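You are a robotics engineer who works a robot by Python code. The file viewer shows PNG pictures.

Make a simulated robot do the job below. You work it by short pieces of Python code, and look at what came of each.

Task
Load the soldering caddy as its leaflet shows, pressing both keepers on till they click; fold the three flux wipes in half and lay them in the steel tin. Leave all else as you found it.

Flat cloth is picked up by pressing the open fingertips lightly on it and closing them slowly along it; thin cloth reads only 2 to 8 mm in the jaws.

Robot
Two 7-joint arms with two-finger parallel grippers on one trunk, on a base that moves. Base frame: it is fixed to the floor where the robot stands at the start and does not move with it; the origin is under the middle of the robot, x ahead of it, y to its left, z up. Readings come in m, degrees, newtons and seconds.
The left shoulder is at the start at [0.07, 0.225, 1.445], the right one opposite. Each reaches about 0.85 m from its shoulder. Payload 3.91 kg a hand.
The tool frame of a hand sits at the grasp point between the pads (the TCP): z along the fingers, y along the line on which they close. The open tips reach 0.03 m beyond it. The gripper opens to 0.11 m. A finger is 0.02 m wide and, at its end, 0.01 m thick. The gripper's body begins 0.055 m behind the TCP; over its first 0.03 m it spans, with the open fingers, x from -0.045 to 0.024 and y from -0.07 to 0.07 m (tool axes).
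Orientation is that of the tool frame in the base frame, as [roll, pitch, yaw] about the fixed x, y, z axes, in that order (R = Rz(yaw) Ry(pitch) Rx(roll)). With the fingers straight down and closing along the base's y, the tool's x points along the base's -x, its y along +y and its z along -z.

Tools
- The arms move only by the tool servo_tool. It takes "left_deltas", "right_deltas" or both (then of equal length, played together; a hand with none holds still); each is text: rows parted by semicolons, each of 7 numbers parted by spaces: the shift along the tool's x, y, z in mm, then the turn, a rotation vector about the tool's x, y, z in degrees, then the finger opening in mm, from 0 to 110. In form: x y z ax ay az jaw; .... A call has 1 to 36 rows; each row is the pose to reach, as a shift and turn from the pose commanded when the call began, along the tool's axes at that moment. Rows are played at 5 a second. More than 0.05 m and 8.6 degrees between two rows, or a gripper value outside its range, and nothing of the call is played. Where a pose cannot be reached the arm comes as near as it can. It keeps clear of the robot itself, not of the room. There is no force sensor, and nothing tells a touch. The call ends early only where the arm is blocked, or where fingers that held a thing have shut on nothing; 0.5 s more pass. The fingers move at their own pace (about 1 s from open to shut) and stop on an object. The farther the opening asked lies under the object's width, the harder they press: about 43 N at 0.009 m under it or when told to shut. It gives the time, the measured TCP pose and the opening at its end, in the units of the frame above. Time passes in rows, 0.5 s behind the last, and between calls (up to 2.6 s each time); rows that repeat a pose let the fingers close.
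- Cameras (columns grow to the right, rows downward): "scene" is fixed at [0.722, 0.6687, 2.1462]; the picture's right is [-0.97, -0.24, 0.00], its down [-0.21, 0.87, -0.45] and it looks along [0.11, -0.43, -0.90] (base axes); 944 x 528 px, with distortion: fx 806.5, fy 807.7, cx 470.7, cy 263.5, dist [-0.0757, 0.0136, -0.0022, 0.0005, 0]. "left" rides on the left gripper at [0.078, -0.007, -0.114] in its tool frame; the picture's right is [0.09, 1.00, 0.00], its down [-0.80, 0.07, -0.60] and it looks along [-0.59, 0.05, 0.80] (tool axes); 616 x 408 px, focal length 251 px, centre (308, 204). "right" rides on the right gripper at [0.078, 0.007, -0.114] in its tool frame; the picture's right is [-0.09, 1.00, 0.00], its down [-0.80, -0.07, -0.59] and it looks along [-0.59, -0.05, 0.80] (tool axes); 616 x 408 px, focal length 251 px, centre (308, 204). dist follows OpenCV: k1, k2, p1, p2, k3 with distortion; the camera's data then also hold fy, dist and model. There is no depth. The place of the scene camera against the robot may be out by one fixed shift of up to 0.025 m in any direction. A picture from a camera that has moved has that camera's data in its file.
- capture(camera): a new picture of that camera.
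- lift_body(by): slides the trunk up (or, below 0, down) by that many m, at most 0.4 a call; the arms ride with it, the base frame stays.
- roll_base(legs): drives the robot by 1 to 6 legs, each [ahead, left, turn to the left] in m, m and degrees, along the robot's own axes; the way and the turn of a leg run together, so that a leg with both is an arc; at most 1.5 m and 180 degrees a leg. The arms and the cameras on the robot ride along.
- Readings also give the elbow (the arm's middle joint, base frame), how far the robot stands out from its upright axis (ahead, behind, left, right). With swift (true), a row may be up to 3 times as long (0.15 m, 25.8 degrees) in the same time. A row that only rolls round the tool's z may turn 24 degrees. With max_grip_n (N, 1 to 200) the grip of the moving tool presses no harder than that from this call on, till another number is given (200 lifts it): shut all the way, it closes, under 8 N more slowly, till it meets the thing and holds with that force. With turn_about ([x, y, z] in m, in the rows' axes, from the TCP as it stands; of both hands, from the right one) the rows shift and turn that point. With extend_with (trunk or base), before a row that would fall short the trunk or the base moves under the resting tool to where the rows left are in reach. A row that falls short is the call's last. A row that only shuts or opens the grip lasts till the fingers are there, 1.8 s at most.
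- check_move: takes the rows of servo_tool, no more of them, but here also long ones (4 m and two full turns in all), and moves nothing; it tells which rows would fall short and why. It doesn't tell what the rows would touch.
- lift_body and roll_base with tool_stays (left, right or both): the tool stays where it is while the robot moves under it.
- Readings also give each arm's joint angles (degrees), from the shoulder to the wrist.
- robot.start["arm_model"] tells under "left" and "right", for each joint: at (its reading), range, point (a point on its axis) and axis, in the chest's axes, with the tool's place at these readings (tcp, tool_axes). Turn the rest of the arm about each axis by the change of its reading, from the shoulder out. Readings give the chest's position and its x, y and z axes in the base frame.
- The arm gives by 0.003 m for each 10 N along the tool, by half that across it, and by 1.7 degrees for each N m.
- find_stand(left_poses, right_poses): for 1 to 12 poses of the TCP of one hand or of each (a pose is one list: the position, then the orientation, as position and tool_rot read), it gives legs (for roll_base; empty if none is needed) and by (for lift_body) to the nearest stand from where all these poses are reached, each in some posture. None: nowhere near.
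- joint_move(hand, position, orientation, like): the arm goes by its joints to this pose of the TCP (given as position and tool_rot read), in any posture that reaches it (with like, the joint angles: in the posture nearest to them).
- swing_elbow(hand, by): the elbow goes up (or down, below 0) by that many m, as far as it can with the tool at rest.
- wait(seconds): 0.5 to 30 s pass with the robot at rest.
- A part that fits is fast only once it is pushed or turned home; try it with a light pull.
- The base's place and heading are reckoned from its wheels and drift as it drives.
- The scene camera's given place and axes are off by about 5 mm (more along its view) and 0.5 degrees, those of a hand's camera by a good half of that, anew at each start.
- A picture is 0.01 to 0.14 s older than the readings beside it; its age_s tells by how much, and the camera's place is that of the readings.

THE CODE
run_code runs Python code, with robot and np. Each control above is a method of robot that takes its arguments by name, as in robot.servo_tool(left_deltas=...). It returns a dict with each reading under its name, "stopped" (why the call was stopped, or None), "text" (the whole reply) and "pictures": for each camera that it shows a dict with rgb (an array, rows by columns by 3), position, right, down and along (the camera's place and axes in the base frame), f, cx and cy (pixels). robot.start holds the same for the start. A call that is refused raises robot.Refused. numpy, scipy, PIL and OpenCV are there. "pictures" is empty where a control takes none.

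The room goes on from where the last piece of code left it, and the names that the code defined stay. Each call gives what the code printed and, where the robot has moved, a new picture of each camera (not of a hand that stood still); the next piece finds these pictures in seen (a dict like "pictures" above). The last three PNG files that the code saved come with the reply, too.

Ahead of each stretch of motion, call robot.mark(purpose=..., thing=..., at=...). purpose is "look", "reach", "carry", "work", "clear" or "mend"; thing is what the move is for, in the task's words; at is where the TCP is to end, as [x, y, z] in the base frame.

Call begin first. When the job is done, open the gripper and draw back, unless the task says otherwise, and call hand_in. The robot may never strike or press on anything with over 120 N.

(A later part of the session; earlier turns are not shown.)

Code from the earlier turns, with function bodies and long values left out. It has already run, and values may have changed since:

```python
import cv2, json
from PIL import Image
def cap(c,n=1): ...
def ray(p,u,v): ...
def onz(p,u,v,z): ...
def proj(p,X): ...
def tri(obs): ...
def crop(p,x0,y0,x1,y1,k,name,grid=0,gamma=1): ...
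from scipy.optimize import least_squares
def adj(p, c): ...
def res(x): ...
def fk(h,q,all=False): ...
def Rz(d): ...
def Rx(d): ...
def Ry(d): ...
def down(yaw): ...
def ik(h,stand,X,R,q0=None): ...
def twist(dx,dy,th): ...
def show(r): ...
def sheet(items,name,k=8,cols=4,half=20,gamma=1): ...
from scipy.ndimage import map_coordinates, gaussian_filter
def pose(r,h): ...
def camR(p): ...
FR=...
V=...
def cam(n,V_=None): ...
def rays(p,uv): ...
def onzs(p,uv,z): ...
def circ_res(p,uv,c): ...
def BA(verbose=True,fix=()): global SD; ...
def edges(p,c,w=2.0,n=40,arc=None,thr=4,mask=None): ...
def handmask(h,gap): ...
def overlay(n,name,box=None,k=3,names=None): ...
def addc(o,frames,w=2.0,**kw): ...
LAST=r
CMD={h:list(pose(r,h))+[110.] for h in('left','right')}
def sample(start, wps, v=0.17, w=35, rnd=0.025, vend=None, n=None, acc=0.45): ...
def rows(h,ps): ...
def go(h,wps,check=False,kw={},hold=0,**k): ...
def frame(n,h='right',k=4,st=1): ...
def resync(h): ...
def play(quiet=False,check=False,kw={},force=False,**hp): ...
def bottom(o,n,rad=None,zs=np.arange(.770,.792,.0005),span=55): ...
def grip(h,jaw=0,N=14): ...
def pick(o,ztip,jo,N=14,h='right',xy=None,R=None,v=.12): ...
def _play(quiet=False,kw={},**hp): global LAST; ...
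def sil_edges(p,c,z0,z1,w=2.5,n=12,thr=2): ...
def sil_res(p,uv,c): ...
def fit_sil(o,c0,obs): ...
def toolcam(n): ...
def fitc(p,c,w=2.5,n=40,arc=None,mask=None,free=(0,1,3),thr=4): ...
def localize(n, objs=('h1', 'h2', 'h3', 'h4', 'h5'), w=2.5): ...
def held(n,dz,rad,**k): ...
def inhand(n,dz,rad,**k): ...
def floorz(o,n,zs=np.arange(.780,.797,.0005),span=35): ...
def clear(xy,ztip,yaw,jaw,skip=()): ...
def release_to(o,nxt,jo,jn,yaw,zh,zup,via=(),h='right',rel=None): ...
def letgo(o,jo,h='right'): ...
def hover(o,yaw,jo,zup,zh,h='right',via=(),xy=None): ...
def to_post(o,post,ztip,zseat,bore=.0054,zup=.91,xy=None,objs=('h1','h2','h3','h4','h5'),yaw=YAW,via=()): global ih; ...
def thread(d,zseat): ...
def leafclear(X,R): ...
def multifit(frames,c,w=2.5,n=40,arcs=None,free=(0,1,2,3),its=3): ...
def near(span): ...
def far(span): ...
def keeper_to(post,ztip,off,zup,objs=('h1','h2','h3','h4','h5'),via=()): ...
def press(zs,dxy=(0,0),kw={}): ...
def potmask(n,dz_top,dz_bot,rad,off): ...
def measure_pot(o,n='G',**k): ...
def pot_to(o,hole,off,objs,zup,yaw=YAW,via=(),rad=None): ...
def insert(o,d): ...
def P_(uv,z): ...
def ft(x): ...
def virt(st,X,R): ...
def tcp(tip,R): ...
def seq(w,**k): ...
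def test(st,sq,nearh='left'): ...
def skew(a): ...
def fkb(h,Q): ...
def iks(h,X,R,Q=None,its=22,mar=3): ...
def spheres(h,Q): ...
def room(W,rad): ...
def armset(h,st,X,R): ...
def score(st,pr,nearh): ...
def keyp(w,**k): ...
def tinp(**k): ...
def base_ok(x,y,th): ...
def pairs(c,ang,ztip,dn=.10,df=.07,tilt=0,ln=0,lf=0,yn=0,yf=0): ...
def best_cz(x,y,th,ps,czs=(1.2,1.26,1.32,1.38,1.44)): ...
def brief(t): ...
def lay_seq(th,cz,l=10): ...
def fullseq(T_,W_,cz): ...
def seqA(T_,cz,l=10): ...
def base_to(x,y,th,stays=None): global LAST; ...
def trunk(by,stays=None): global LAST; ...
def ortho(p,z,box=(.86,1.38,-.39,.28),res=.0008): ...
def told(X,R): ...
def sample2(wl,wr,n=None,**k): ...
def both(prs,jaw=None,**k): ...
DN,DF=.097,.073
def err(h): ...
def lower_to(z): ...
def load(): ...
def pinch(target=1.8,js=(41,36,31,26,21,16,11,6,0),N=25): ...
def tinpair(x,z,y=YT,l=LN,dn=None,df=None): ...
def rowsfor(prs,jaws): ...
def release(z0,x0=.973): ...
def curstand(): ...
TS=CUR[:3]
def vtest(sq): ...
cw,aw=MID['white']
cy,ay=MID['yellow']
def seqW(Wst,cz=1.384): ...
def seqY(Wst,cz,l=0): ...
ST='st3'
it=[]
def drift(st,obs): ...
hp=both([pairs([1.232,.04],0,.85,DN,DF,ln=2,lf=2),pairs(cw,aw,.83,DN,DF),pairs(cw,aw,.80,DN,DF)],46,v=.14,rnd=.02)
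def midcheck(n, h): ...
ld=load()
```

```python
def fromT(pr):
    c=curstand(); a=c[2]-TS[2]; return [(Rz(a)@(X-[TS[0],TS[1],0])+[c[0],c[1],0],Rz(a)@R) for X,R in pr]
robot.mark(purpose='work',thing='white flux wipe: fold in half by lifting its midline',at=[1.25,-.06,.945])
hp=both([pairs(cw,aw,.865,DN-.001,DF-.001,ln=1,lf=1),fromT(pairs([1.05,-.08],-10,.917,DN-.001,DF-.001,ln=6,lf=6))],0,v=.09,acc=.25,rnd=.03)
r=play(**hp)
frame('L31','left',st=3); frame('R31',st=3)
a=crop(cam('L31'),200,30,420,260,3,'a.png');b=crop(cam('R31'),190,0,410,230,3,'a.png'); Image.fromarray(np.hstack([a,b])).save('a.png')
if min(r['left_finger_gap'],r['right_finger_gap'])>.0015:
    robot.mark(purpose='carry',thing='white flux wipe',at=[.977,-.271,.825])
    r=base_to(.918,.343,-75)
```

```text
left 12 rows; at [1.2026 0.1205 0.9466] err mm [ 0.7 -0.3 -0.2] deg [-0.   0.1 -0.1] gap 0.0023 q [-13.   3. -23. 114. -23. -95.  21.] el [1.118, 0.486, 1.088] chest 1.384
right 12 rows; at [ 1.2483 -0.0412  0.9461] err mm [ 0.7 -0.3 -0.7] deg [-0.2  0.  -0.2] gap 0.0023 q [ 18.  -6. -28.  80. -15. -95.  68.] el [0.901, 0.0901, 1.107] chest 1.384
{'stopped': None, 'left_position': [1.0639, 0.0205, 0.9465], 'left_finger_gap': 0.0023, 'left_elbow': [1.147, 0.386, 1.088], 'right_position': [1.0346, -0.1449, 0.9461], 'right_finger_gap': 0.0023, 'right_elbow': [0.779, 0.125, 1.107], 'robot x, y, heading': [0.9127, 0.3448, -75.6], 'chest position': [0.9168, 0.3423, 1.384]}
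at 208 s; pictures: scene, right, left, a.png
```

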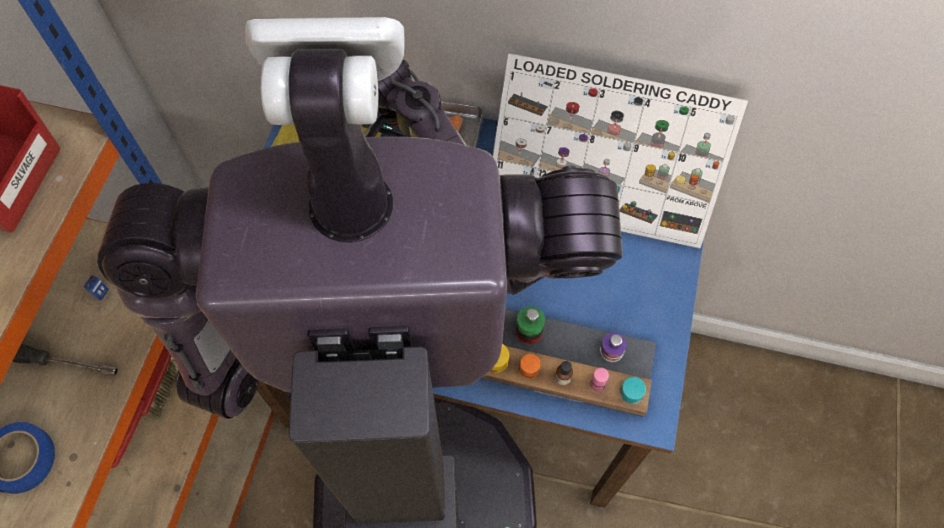

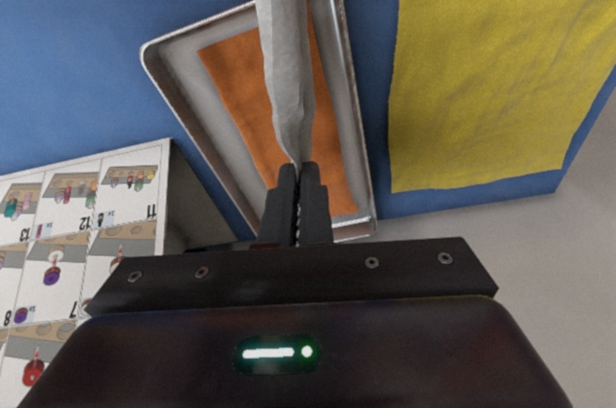

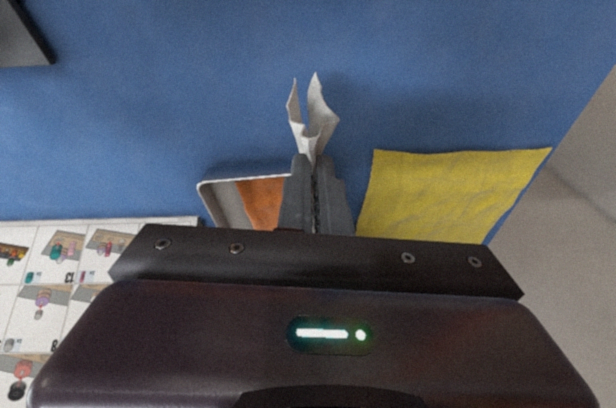

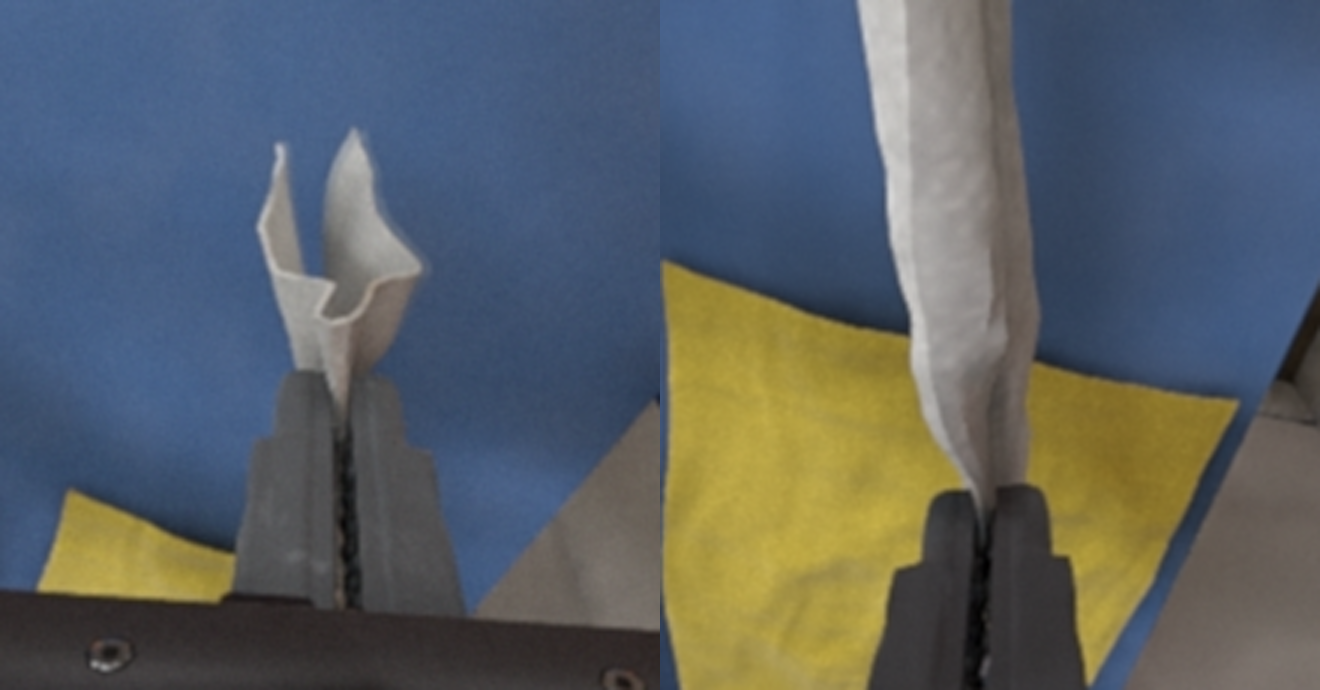

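```python
V['st4']=V['st2'].copy(); ST='st4'
frame('R32',st=4); frame('L32','left',st=4)
it=[]
for n in('R32','L32'):
    for k_ in('Y3','Y4','lc2','plate2'):
        uv=proj(cam(n),V['p_'+k_])[0]
        if 5<uv[0]<610 and 5<uv[1]<400 and not FR[n]['mask'][int(uv[1]),int(uv[0])]: print(n,k_,np.round(uv,1)); it.append((cam(n),*uv))
sheet(it,'b.png',k=9,half=18,cols=5)
```

```text
R32 lc2 [170.6 136.7]
L32 Y3 [374.5 147.6]
L32 Y4 [553.7 146.4]
L32 lc2 [198.6 215.2]
L32 plate2 [52.4 63.6]
at 209 s; pictures: t.png, b.png
```

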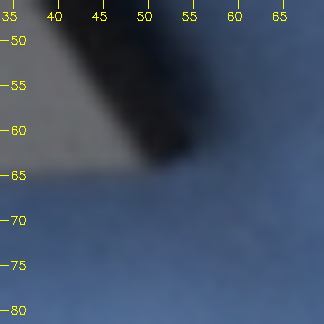

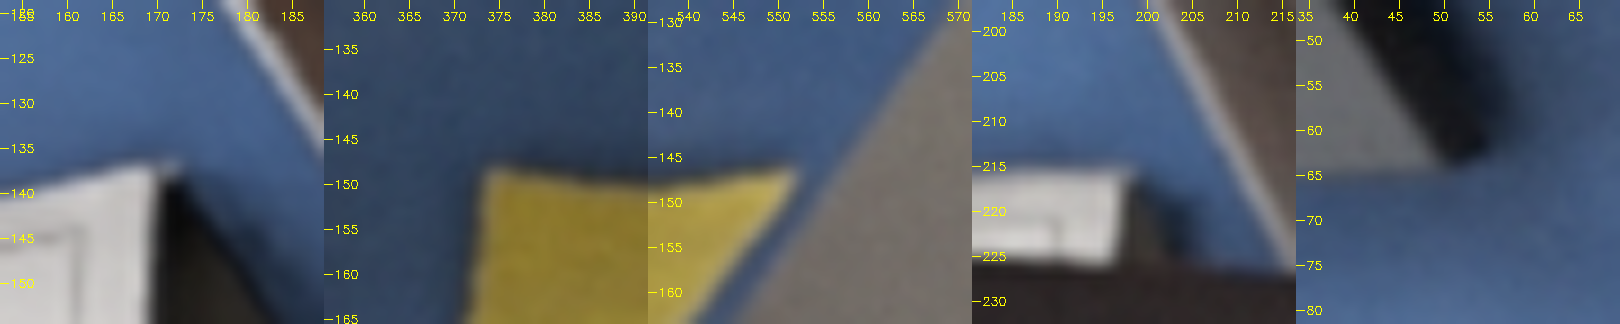

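```python
drift('st4',[('R32','lc2',(170.5,137.3)),('L32','Y3',(373.3,148.2)),('L32','Y4',(552.5,146.6)),('L32','lc2',(197.5,215.7)),('L32','plate2',(50.3,64.2))])
for h in('left','right'): resync(h); CMD[h][2]=0
carry=[tinpair(1.058,.915),tinpair(1.060,.892)]
lay=[tinpair(1.060,.878),tinpair(1.038,.860),tinpair(.998,.821),tinpair(.974,.7995)]
out=[tinpair(.952,.82),tinpair(.956,.845),tinpair(.979,.865)]
allp=carry+lay+out; t=play(check=True,**rowsfor(allp,[0]*len(allp))); print(t); assert t=='every row is in reach'
r=play(**both(carry,0,v=.10,acc=.2,rnd=.015))
frame('R33',st=4); frame('L33','left',st=4)
crop(cam('L33'),230,30,400,200,5,'a.png');
```

```text
st4 [-0.   0.8 -4.4] [-0.8 -0.  -0.2 -0.4 -0.2 -0.1  0.3 -0.3  0.8  0.1  0.3  0.1 -0.2]
every row is in reach
left 11 rows; at [ 1.0574 -0.1033  0.9217] err mm [-0.4 -0.3  0.1] deg [-0.   0.1 -0.3] gap 0.0023 q [  8.  -1. -27.  90. -15. -88.  29.] el [1.152, 0.275, 1.089] chest 1.384
right 11 rows; at [ 1.0631 -0.2705  0.9218] err mm [0.1 0.5 0.2] deg [ 0.1 -0.2 -0.2] gap 0.0023 q [ 44. -11. -25.  38. -15. -74.  54.] el [0.831, 0.0279, 1.186] chest 1.384
at 212 s; pictures: scene, right, left, a.png
```

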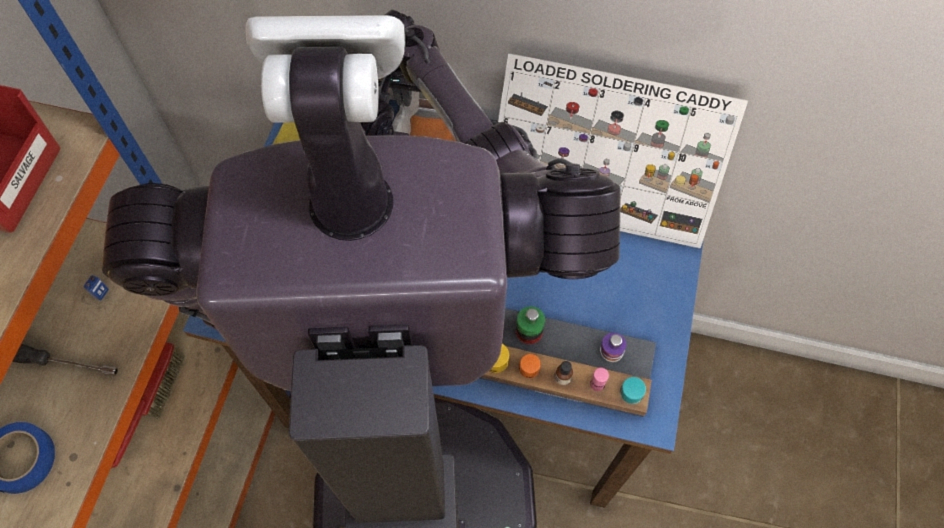

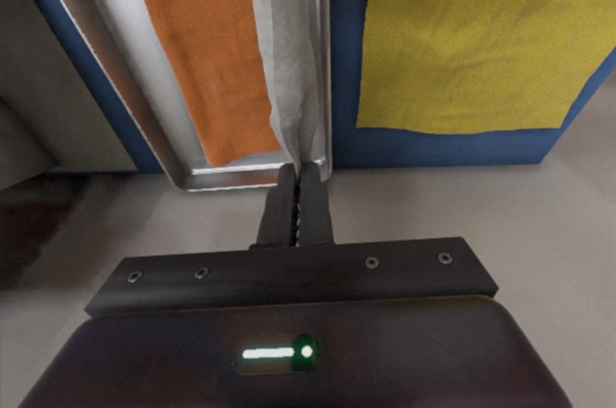

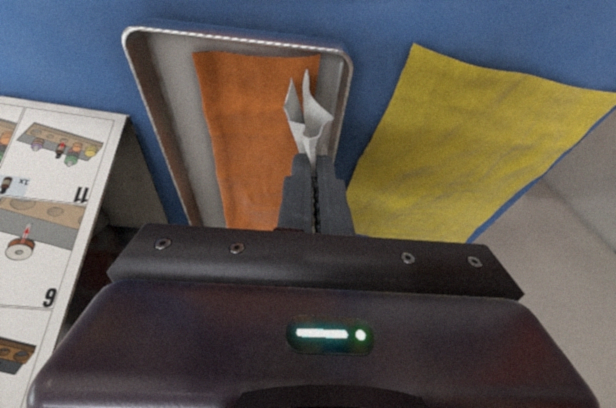

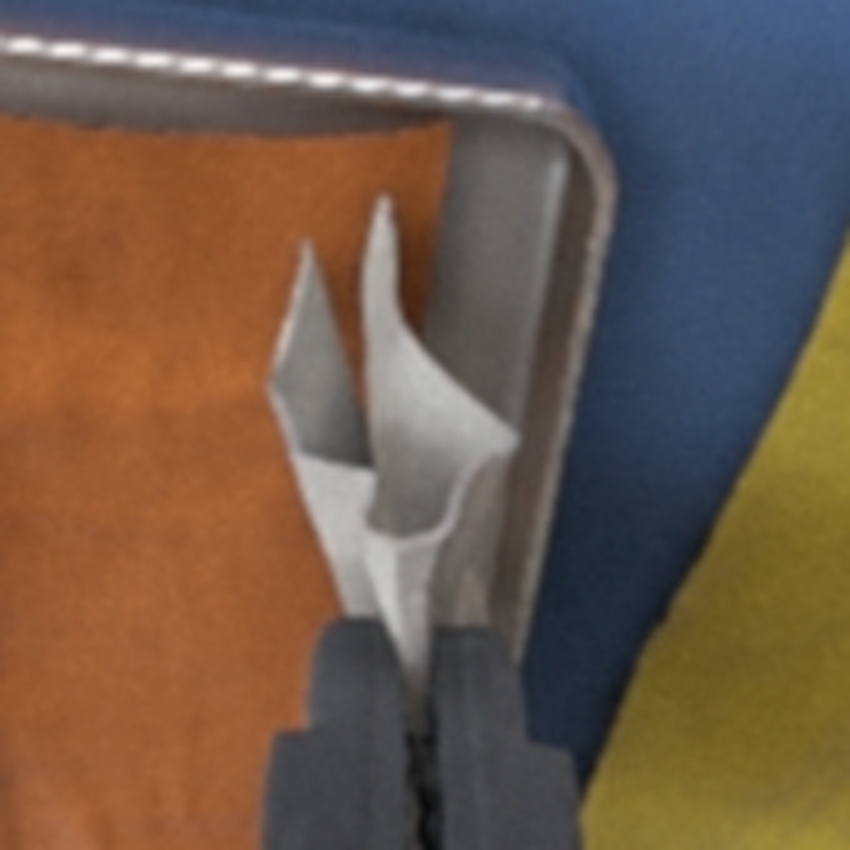

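```python
frame('L33','left',st=4); frame('R33',st=4)
p=cam('L33'); a=crop(p,230,30,400,200,4,'a.png')
for x in(1.04,1.05,1.06,1.07,1.08):
    uv=(proj(p,[[x,-.07,.807],[x,-.16,.807]])-[230,30]+.5)*4; cv2.line(a,tuple(uv[0].astype(int)),tuple(uv[1].astype(int)),(0,255,0) if x==1.06 else (0,255,255),1)
p=cam('R33'); b=crop(p,220,0,390,170,4,'a.png')
for x in(1.04,1.05,1.06,1.07,1.08):
    uv=(proj(p,[[x,-.2,.807],[x,-.33,.807]])-[220,0]+.5)*4; cv2.line(b,tuple(uv[0].astype(int)),tuple(uv[1].astype(int)),(0,255,0) if x==1.06 else (0,255,255),1)
Image.fromarray(np.hstack([a,b])).save('a.png')
```

```text
at 212 s; pictures: a.png
```

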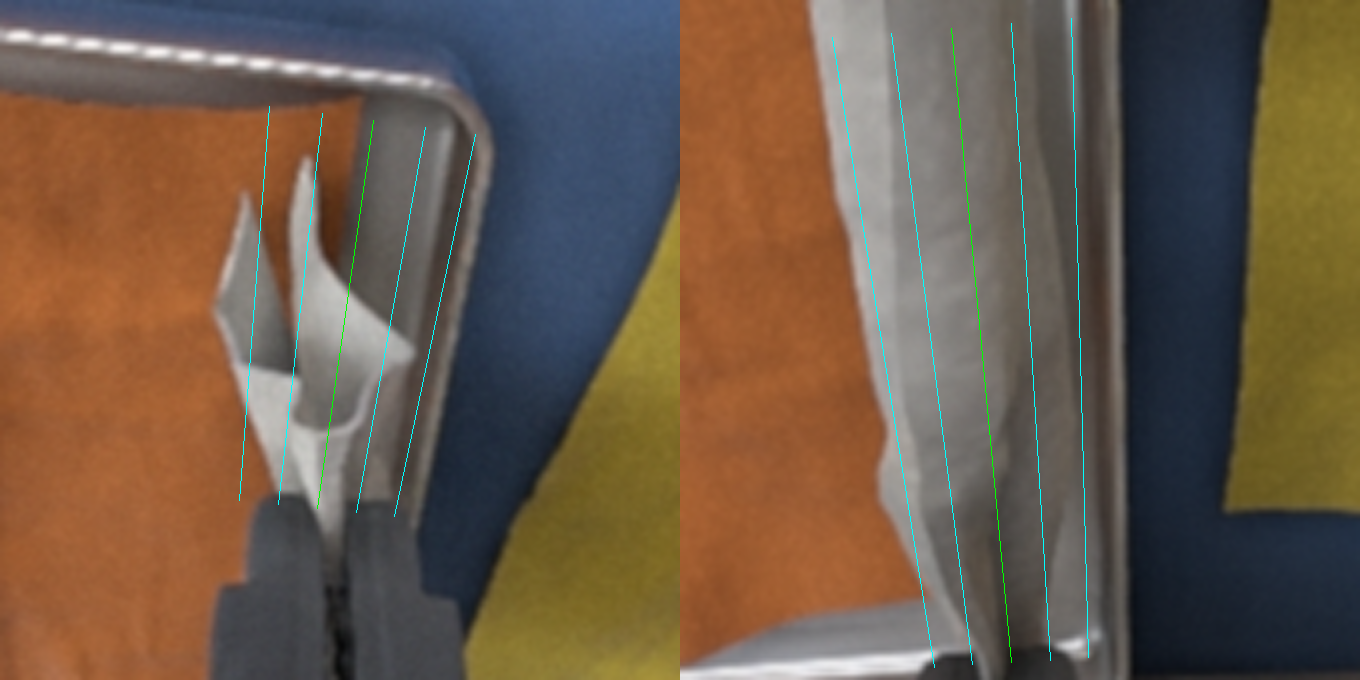

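```python
lay=[tinpair(1.065,.879),tinpair(1.04,.861),tinpair(.993,.822),tinpair(.964,.800)]
out=[tinpair(.955,.804),tinpair(.948,.82),tinpair(.952,.845),tinpair(.975,.868)]
allp=lay+out; t=play(check=True,**rowsfor(allp,[0]*len(allp))); print(t); assert t=='every row is in reach'
E0={h:err(h) for h in('left','right')}
r=play(**both(lay,0,v=.06,acc=.15,rnd=.010)); print(load())
frame('R34',st=4); frame('L34','left',st=4)
Image.fromarray(np.hstack([ortho(cam(n),.793,box=(.88,1.13,-.39,-.02),res=.0005)[0] for n in('L34','R34')])).save('a.png')
```

```text
every row is in reach
left 14 rows; at [ 0.9613 -0.1039  0.8298] err mm [-0.5 -0.4  0.2] deg [0.1 0.1 0.1] gap 0.0023 q [ 15.  -6. -44.  66.  -5. -72.  36.] el [1.131, 0.237, 1.1] chest 1.384
right 14 rows; at [ 0.9673 -0.2715  0.8301] err mm [ 0.3 -0.1  0.5] deg [ 0.1 -0.2 -0.2] gap 0.0023 q [ 37.  -2. -24.  36. -16. -62.  49.] el [0.782, 0.038, 1.156] chest 1.384
{'left': 0.1, 'right': 0.3}
at 216 s; pictures: scene, right, left, a.png
```

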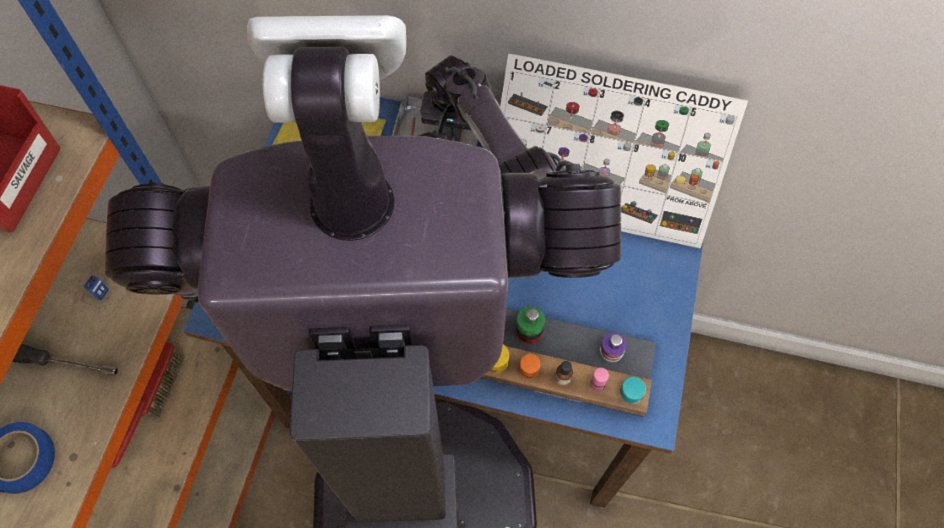

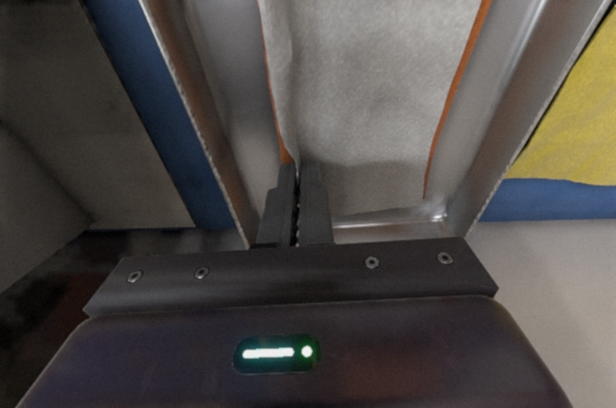

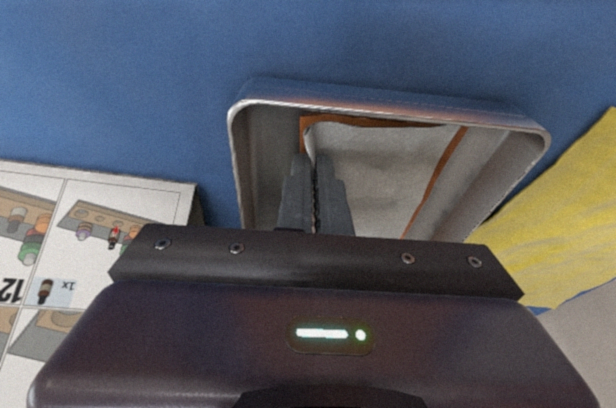

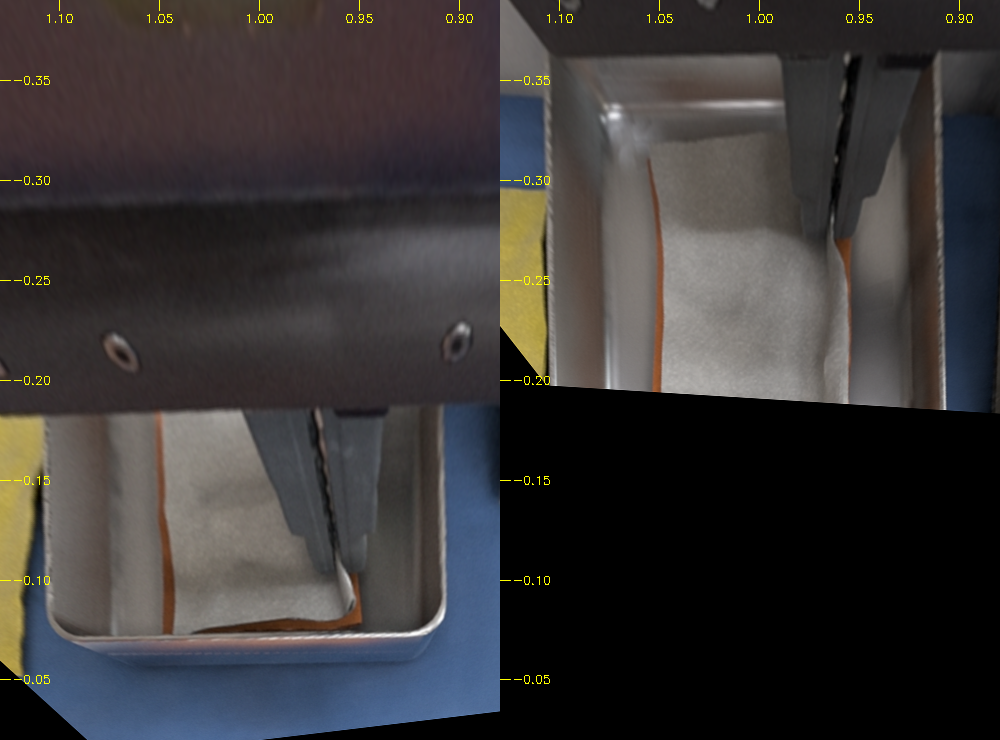

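```python
robot.mark(purpose='clear',thing='white flux wipe',at=[.978,-.271,.898])
play(quiet=True,**{h:[(CMD[h][0],CMD[h][1],14)] for h in('left','right')})
r=play(**both(out,[14,14,14,30],v=.06,acc=.2,rnd=.006))
frame('R35',st=4); frame('L35','left',st=4)
Image.fromarray(np.hstack([ortho(cam(n),.793,box=(.88,1.13,-.39,-.02),res=.0005)[0] for n in('L35','R35')])).save('a.png')
CUR=curstand(); TS=(.918,.342,-75); print(CUR)
lay=[tinpair(1.065,.887),tinpair(1.04,.869),tinpair(.995,.83),tinpair(.968,.808)]
out=[tinpair(.958,.812),tinpair(.950,.828),tinpair(.954,.85),tinpair(.975,.875)]
def seqY(Wst,cz,l=0):
    W4=(*Wst,cz); T4=(*TS,cz)
    return [(W4,pairs(cy,ay,.82,DN,DF,ln=l,lf=l)),(W4,pairs(cy,ay,.78,DN,DF,ln=l,lf=l)),(W4,pairs(cy,ay,.86,DN,DF,ln=l,lf=l)),(T4,pairs([1.0,-.15],-12,.917,DN,DF,ln=8,lf=8)),(T4,tinpair(1.06,.917))]+[(T4,p) for p in lay+out]
for Wst in[(.97,.335,-54),(.985,.335,-53),(.98,.345,-50),(1.0,.335,-54)]:
    for cz in(1.35,1.335,1.32): print('yellow',Wst,cz,brief(vtest(seqY(Wst,cz))))
```

```text
left 9 rows; at [ 0.9728 -0.1032  0.8975] err mm [-0.   0.2 -0.1] deg [0.2 0.1 0. ] gap 0.0287 q [ 12.  -4. -40.  80.  -7. -84.  35.] el [1.137, 0.25, 1.096] chest 1.3842
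right 9 rows; at [ 0.9782 -0.2704  0.8979] err mm [0.2 0.9 0.3] deg [ 0.1  0.1 -0.2] gap 0.0284 q [ 34.  -1. -21.  52. -24. -76.  55.] el [0.772, 0.048, 1.146] chest 1.3842
(0.9155, 0.3404, -75.58715431913011, 1.3842)
yellow (0.97, 0.335, -54) 1.35 right: row 2 (row 2: the arm is stretched; short by 0.008 m and 0.0 degrees
yellow (0.97, 0.335, -54) 1.335 every row is in reach
yellow (0.97, 0.335, -54) 1.32 every row is in reach
yellow (0.985, 0.335, -53) 1.35 every row is in reach
yellow (0.985, 0.335, -53) 1.335 every row is in reach
yellow (0.985, 0.335, -53) 1.32 every row is in reach
yellow (0.98, 0.345, -50) 1.35 left: row 2, 4 (row 2: the arm would meet the robot's body; short by 0.03 m and 0.0 degrees | right: row 4 (row 4: the arm would meet the other arm; short by 0.057 m and 7.0 degrees
yellow (0.98, 0.345, -50) 1.335 left: row 2 (row 2: the arm would meet the robot's body; short by 0.02 m and 0.0 degrees
yellow (0.98, 0.345, -50) 1.32 left: row 4, 12 (row 4: the arm would meet the robot's body; short by 0.125 m and 18.0 degrees | right: row 4 (row 4: the arm would meet the other arm; short by 0.095 m and 12.0 degrees
yellow (1.0, 0.335, -54) 1.35 every row is in reach
yellow (1.0, 0.335, -54) 1.335 every row is in reach
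yellow (1.0, 0.335, -54) 1.32 every row is in reach
at 219 s; pictures: scene, right, left, a.png
```

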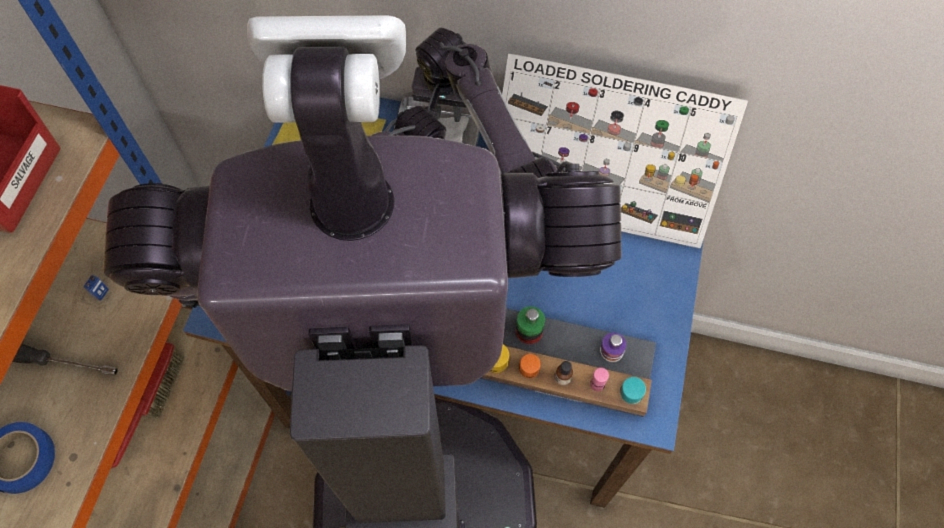

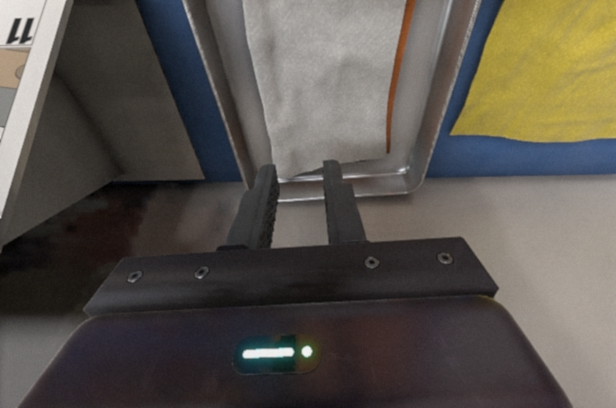

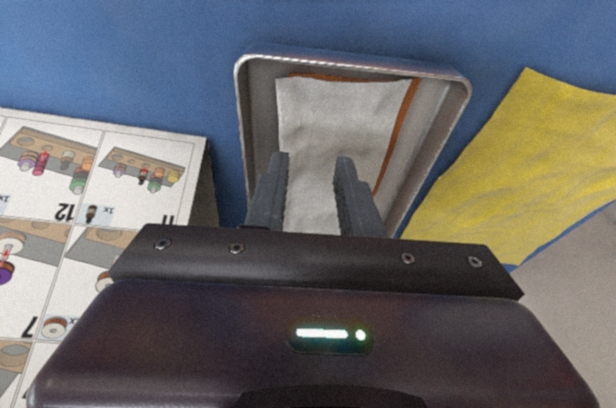

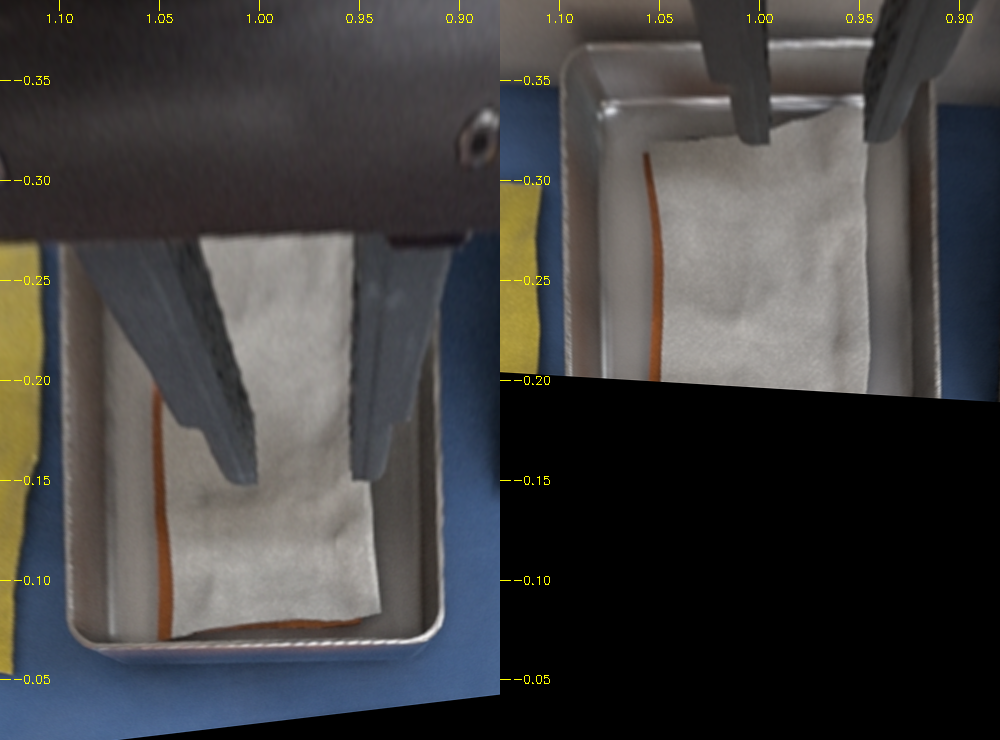

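```python
robot.mark(purpose='reach',thing='yellow flux wipe',at=[1.219,-.261,.81])
r=base_to(.987,.336,-54)
r=trunk(-.048)
V['st5']=V['st3'].copy(); ST='st5'
frame('R36',st=5); frame('L36','left',st=5); resync('left'); resync('right')
Image.fromarray(np.hstack([ortho(cam(n),.782,box=(1.03,1.40,-.39,0.0),res=.0006)[0] for n in('L36','R36')])).save('a.png')
for n in('R36','L36'):
    for k_ in('Y3','Y4'): print(n,k_,np.round(proj(cam(n),V['p_'+k_])[0],1))
```

```text
{'stopped': None, 'left_position': [1.2114, -0.0496, 0.8976], 'left_finger_gap': 0.0287, 'left_elbow': [1.228, 0.34, 1.096], 'right_position': [1.281, -0.2019, 0.898], 'right_finger_gap': 0.0284, 'right_elbow': [0.9681, 0.013, 1.146], 'robot x, y, heading': [0.983, 0.3452, -52.9], 'chest position': [0.9889, 0.3384, 1.3842]}
{'stopped': None, 'left_position': [1.2109, -0.0495, 0.85], 'left_elbow': [1.228, 0.339, 1.048], 'right_position': [1.2801, -0.202, 0.8506], 'right_elbow': [0.968, 0.013, 1.098], 'robot x, y, heading': [0.983, 0.3452, -52.9], 'chest position': [0.988, 0.3387, 1.3362]}
R36 Y3 [-152.7 -697. ]
R36 Y4 [548.1 -94.8]
L36 Y3 [209.1  81.1]
L36 Y4 [427.  208.6]
at 223 s; pictures: scene, right, left, a.png
```

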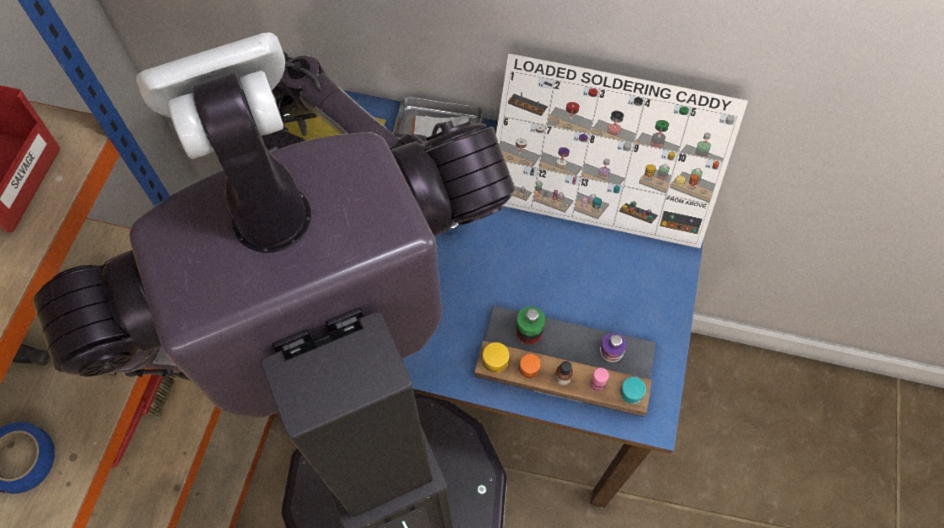

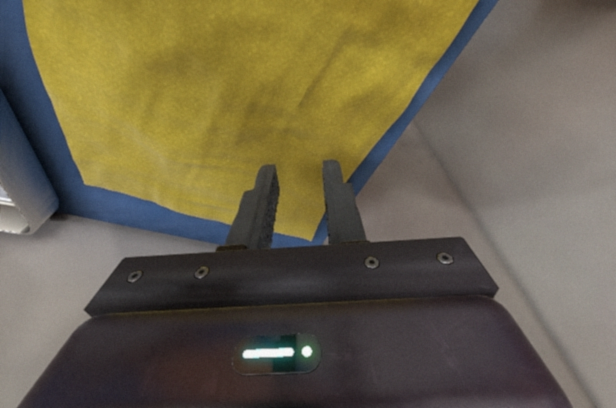

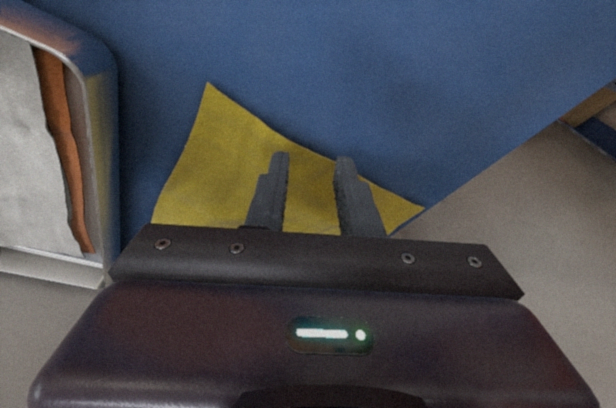

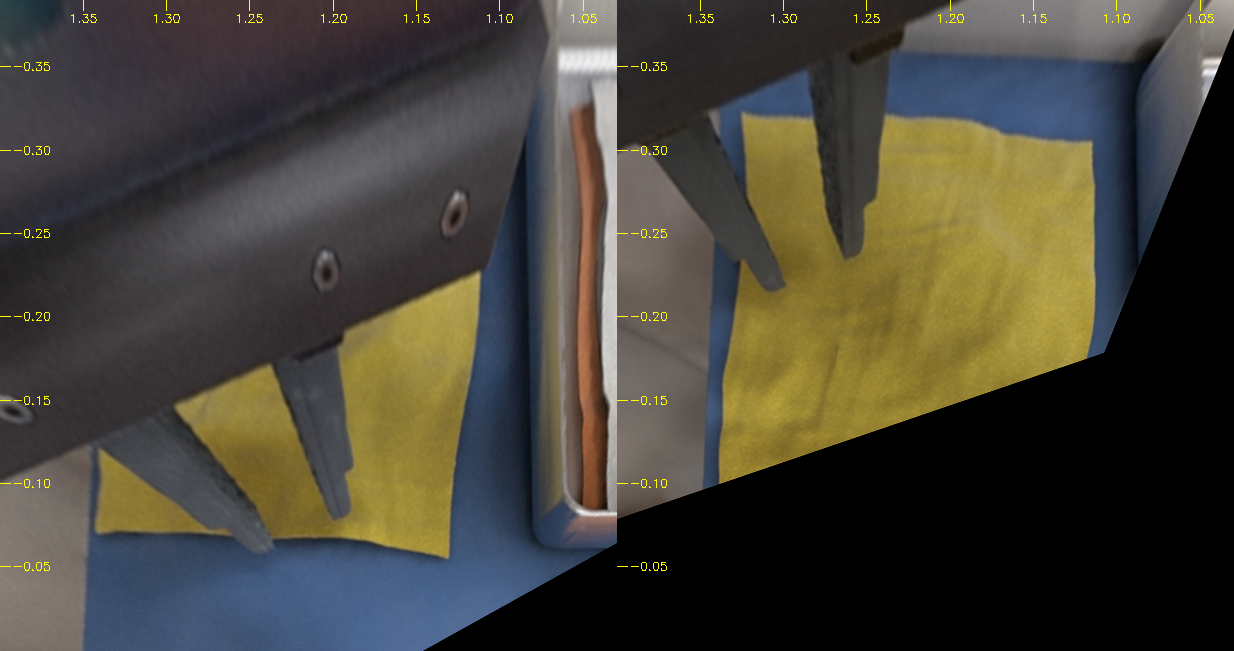

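```python
drift('st5',[('L36','Y3',(207.6,80.8)),('L36','Y4',(425,207.7))])
crop(cam('L36'),0,0,130,280,4,'b.png',gamma=.8)
hp=both([pairs(cy,ay,.815,DN,DF),pairs(cy,ay,.797,DN,DF)],46,v=.10,rnd=.015,w=25)
r=play(**hp)
frame('R37',st=5); frame('L37','left',st=5)
print(midcheck('L37','left'),midcheck('R37','right'))
```

```text
st5 [-1.6  1.4 -8. ] [-0.4 -0.1  0.7  0.8  0.2  0.   0.1]
left 9 rows; at [ 1.2366 -0.0905  0.8266] err mm [ 0.7 -0.4 -0.4] deg [0.1 0.1 0.1] gap 0.0455 q [ 33. -11. -34.  47. -48. -76.  39.] el [1.259, 0.243, 1.101] chest 1.3363
right 9 rows; at [ 1.2226 -0.2602  0.8265] err mm [ 0.5 -0.7 -0.5] deg [-0.1  0.   0.1] gap 0.0452 q [ 40.  -1.  -7.  37. -15. -76.  62.] el [0.979, -0.011, 1.12] chest 1.3363
(np.float64(-104.5), np.float64(107.0)) (np.float64(-105.5), np.float64(105.5))
at 225 s; pictures: scene, right, left, b.png
```

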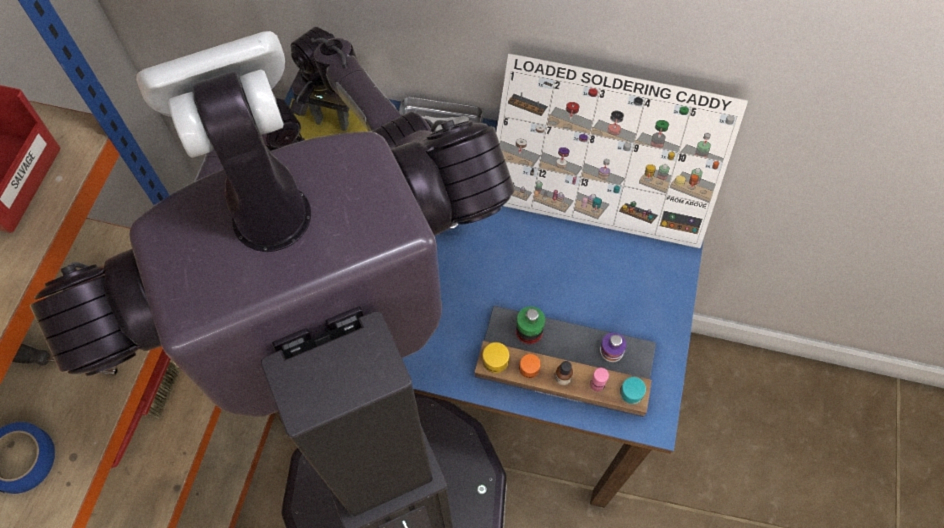

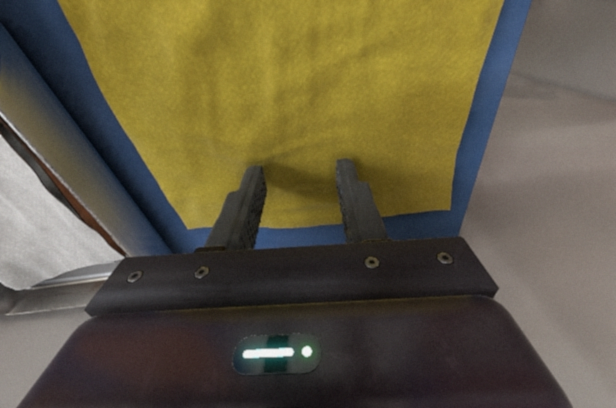

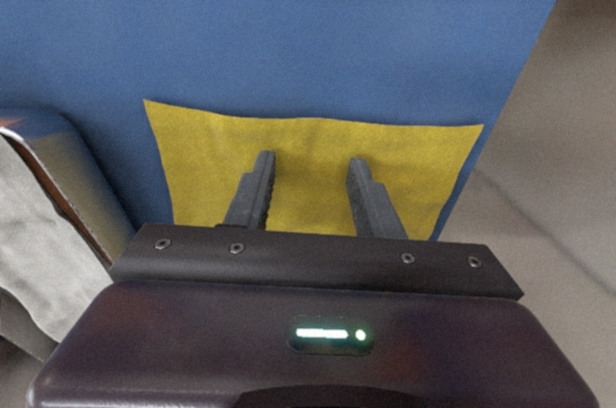

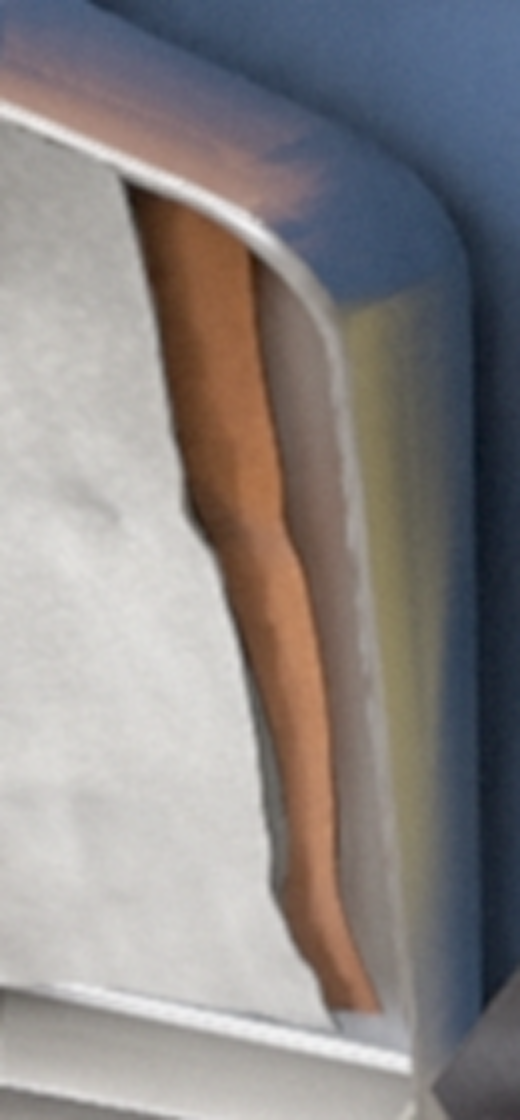

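```python
E0={h:err(h) for h in('left','right')}
robot.mark(purpose='work',thing='yellow flux wipe: pinch the midline',at=[1.222,-.26,.811])
r=lower_to(.8098); ld=load(); print(ld)
assert all(.7<v<4 for v in ld.values())
r=pinch()
```

```text
left 4 rows; at [ 1.236  -0.091   0.8118] err mm [ 0.1 -0.9  1.6] deg [-0. -0.  0.] gap 0.0455 q [ 34. -11. -36.  44. -45. -73.  38.] el [1.261, 0.24, 1.104] chest 1.3366
right 4 rows; at [ 1.2228 -0.2608  0.8116] err mm [ 0.7 -1.3  1.3] deg [-0.2  0.   0.1] gap 0.0452 q [ 42.  -1.  -7.  31. -13. -72.  60.] el [0.9849, -0.017, 1.129] chest 1.3366
{'left': 2.0, 'right': 1.8}
left 9 rows; at [ 1.2361 -0.0914  0.8118] err mm [ 0.2 -1.3  1.4] deg [-0.  -0.1 -0.3] gap 0.0023 q [ 34. -11. -36.  44. -44. -73.  37.] el [1.261, 0.239, 1.104] chest 1.3364
right 9 rows; at [ 1.2231 -0.2606  0.8116] err mm [ 1.  -1.1  1.3] deg [-0.3 -0.2  0.1] gap 0.0023 q [ 42.  -1.  -7.  31. -13. -72.  60.] el [0.985, -0.016, 1.128] chest 1.3364
{'left': 1.8, 'right': 1.8}
at 231 s; pictures: scene, right, left
```

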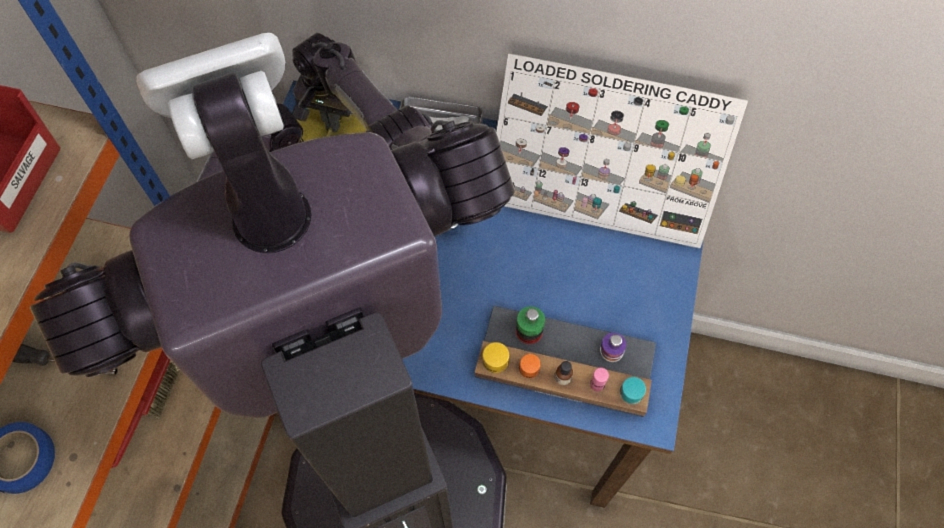

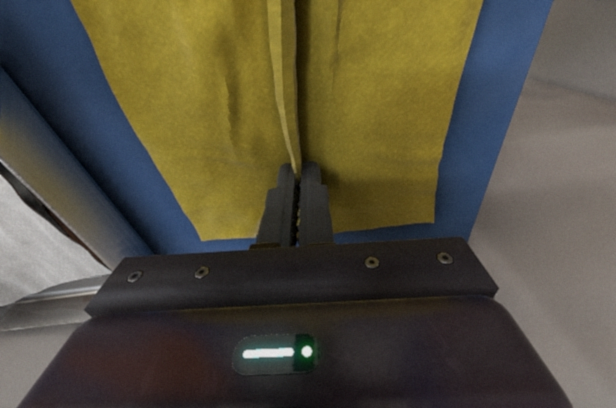

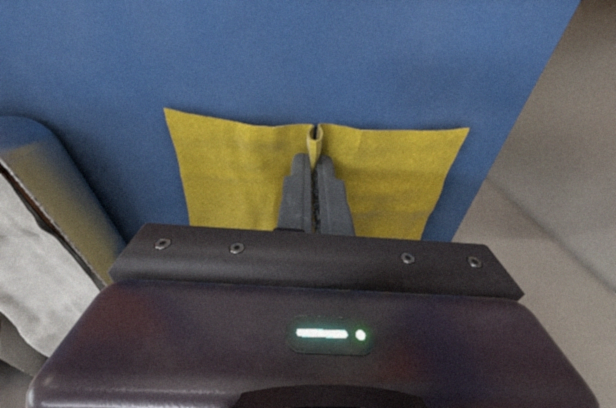

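```python
CUR=curstand()
lay=[tinpair(1.063,.888),tinpair(1.04,.871),tinpair(.995,.832),tinpair(.968,.810)]
out=[tinpair(.958,.814),tinpair(.950,.83),tinpair(.954,.852),tinpair(.975,.875)]
PT_=pairs([1.0,-.172],-11,.92,DN-.001,DF-.001,ln=8,lf=8); T4=(*TS,CUR[3])
t=vtest([(CUR,pairs(cy,ay,.865,DN,DF,ln=2,lf=2)),(T4,PT_),(T4,tinpair(1.06,.92))]+[(T4,p) for p in lay+out]); print(t); assert t=='every row is in reach'
robot.mark(purpose='work',thing='yellow flux wipe: fold in half by lifting its midline',at=[1.27,-.18,.95])
hp=both([pairs(cy,ay,.865,DN-.001,DF-.001,ln=2,lf=2),fromT(PT_)],0,v=.09,acc=.25,rnd=.03)
r=play(**hp)
frame('L38','left',st=5); frame('R38',st=5)
a=crop(cam('L38'),200,30,420,260,3,'a.png');b=crop(cam('R38'),190,0,410,230,3,'a.png'); Image.fromarray(np.hstack([a,b])).save('a.png')
if min(r['left_finger_gap'],r['right_finger_gap'])>.0015:
    robot.mark(purpose='carry',thing='yellow flux wipe',at=[.972,-.271,.84])
    r=base_to(.920,.342,-74.3)
    V['st6']=V['st4'].copy(); ST='st6'; frame('R39',st=6); frame('L39','left',st=6)
    it=[]
    for n in('R39','L39'):
        for k_ in('lc2','plate2'):
            uv=proj(cam(n),V['p_'+k_])[0]
            if 5<uv[0]<610 and 5<uv[1]<400 and not FR[n]['mask'][int(uv[1]),int(uv[0])]: print(n,k_,np.round(uv,1)); it.append((cam(n),*uv))
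    if it: sheet(it,'b.png',k=9,half=18,cols=3)
```

```text
every row is in reach
left 13 rows; at [ 1.2349 -0.0914  0.8422] err mm [  -3.9  -84.6 -107.5] deg [  7.3   0.5 -16.3] gap 0.0023 q [  72.  -11. -115.   46.  -62.    1.  109.] el [1.314, 0.158, 1.24] chest 1.336
right 13 rows; at [ 1.223  -0.2592  0.8452] err mm [ -49.   -87.7 -104.5] deg [  6.9   0.4 -15.8] gap 0.0023 q [ 38.  -1.  -7.  44. -15. -80.  62.] el [0.972, -0.003, 1.11] chest 1.336
STOPPED stopped in row 5 (left hand): the arm was blocked; the commanded pose is now the measured one {'stopped in row 5 (left hand)': 'the arm was blocked; the commanded pose is now the measured one'}
Traceback (most recent call last):
  File "code94", line 9, in <module>
    r=play(**hp)
  File "code14", line 10, in play
    raise RuntimeError(r['text'])
RuntimeError: t: 234.6
left_position: [1.2349, -0.0914, 0.8422]
left_tool_rot: [-179.9, 0.7, 85.1]
left_finger_gap: 0.0023
left_joint angles: [72.3, -10.8, -114.7, 46.0, -61.9, 1.1, 109.1]
left_elbow: [1.314, 0.158, 1.24]
right_position: [1.223, -0.2592, 0.8452]
right_tool_rot: [-180.0, 1.1, 85.6]
right_finger_gap: 0.0023
right_joint angles: [37.5, -0.7, -6.6, 44.4, -15.3, -80.4, 62.2]
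right_elbow: [0.972, -0.003, 1.11]
left joints allow a turn about the tool's z of: [300.0, -130.0]
right joints allow a turn about the tool's z of: [110.0, -280.0]
trunk travel left (down, up): [-0.831, 0.109]
robot x, y, heading: [0.983, 0.3452, -52.8]
stands out: [0.68, 0.26, 0.29, 0.28]
chest position: [0.9886, 0.3371, 1.336]
chest axes: [[0.6011, -0.7991, -0.0049], [0.7991, 0.6011, 0.0009], [0.0022, -0.0045, 1.0]]
stopped in row 5 (left hand): the arm was blocked; the commanded pose is now the measured one
at 235 s; pictures: scene, right, left
```

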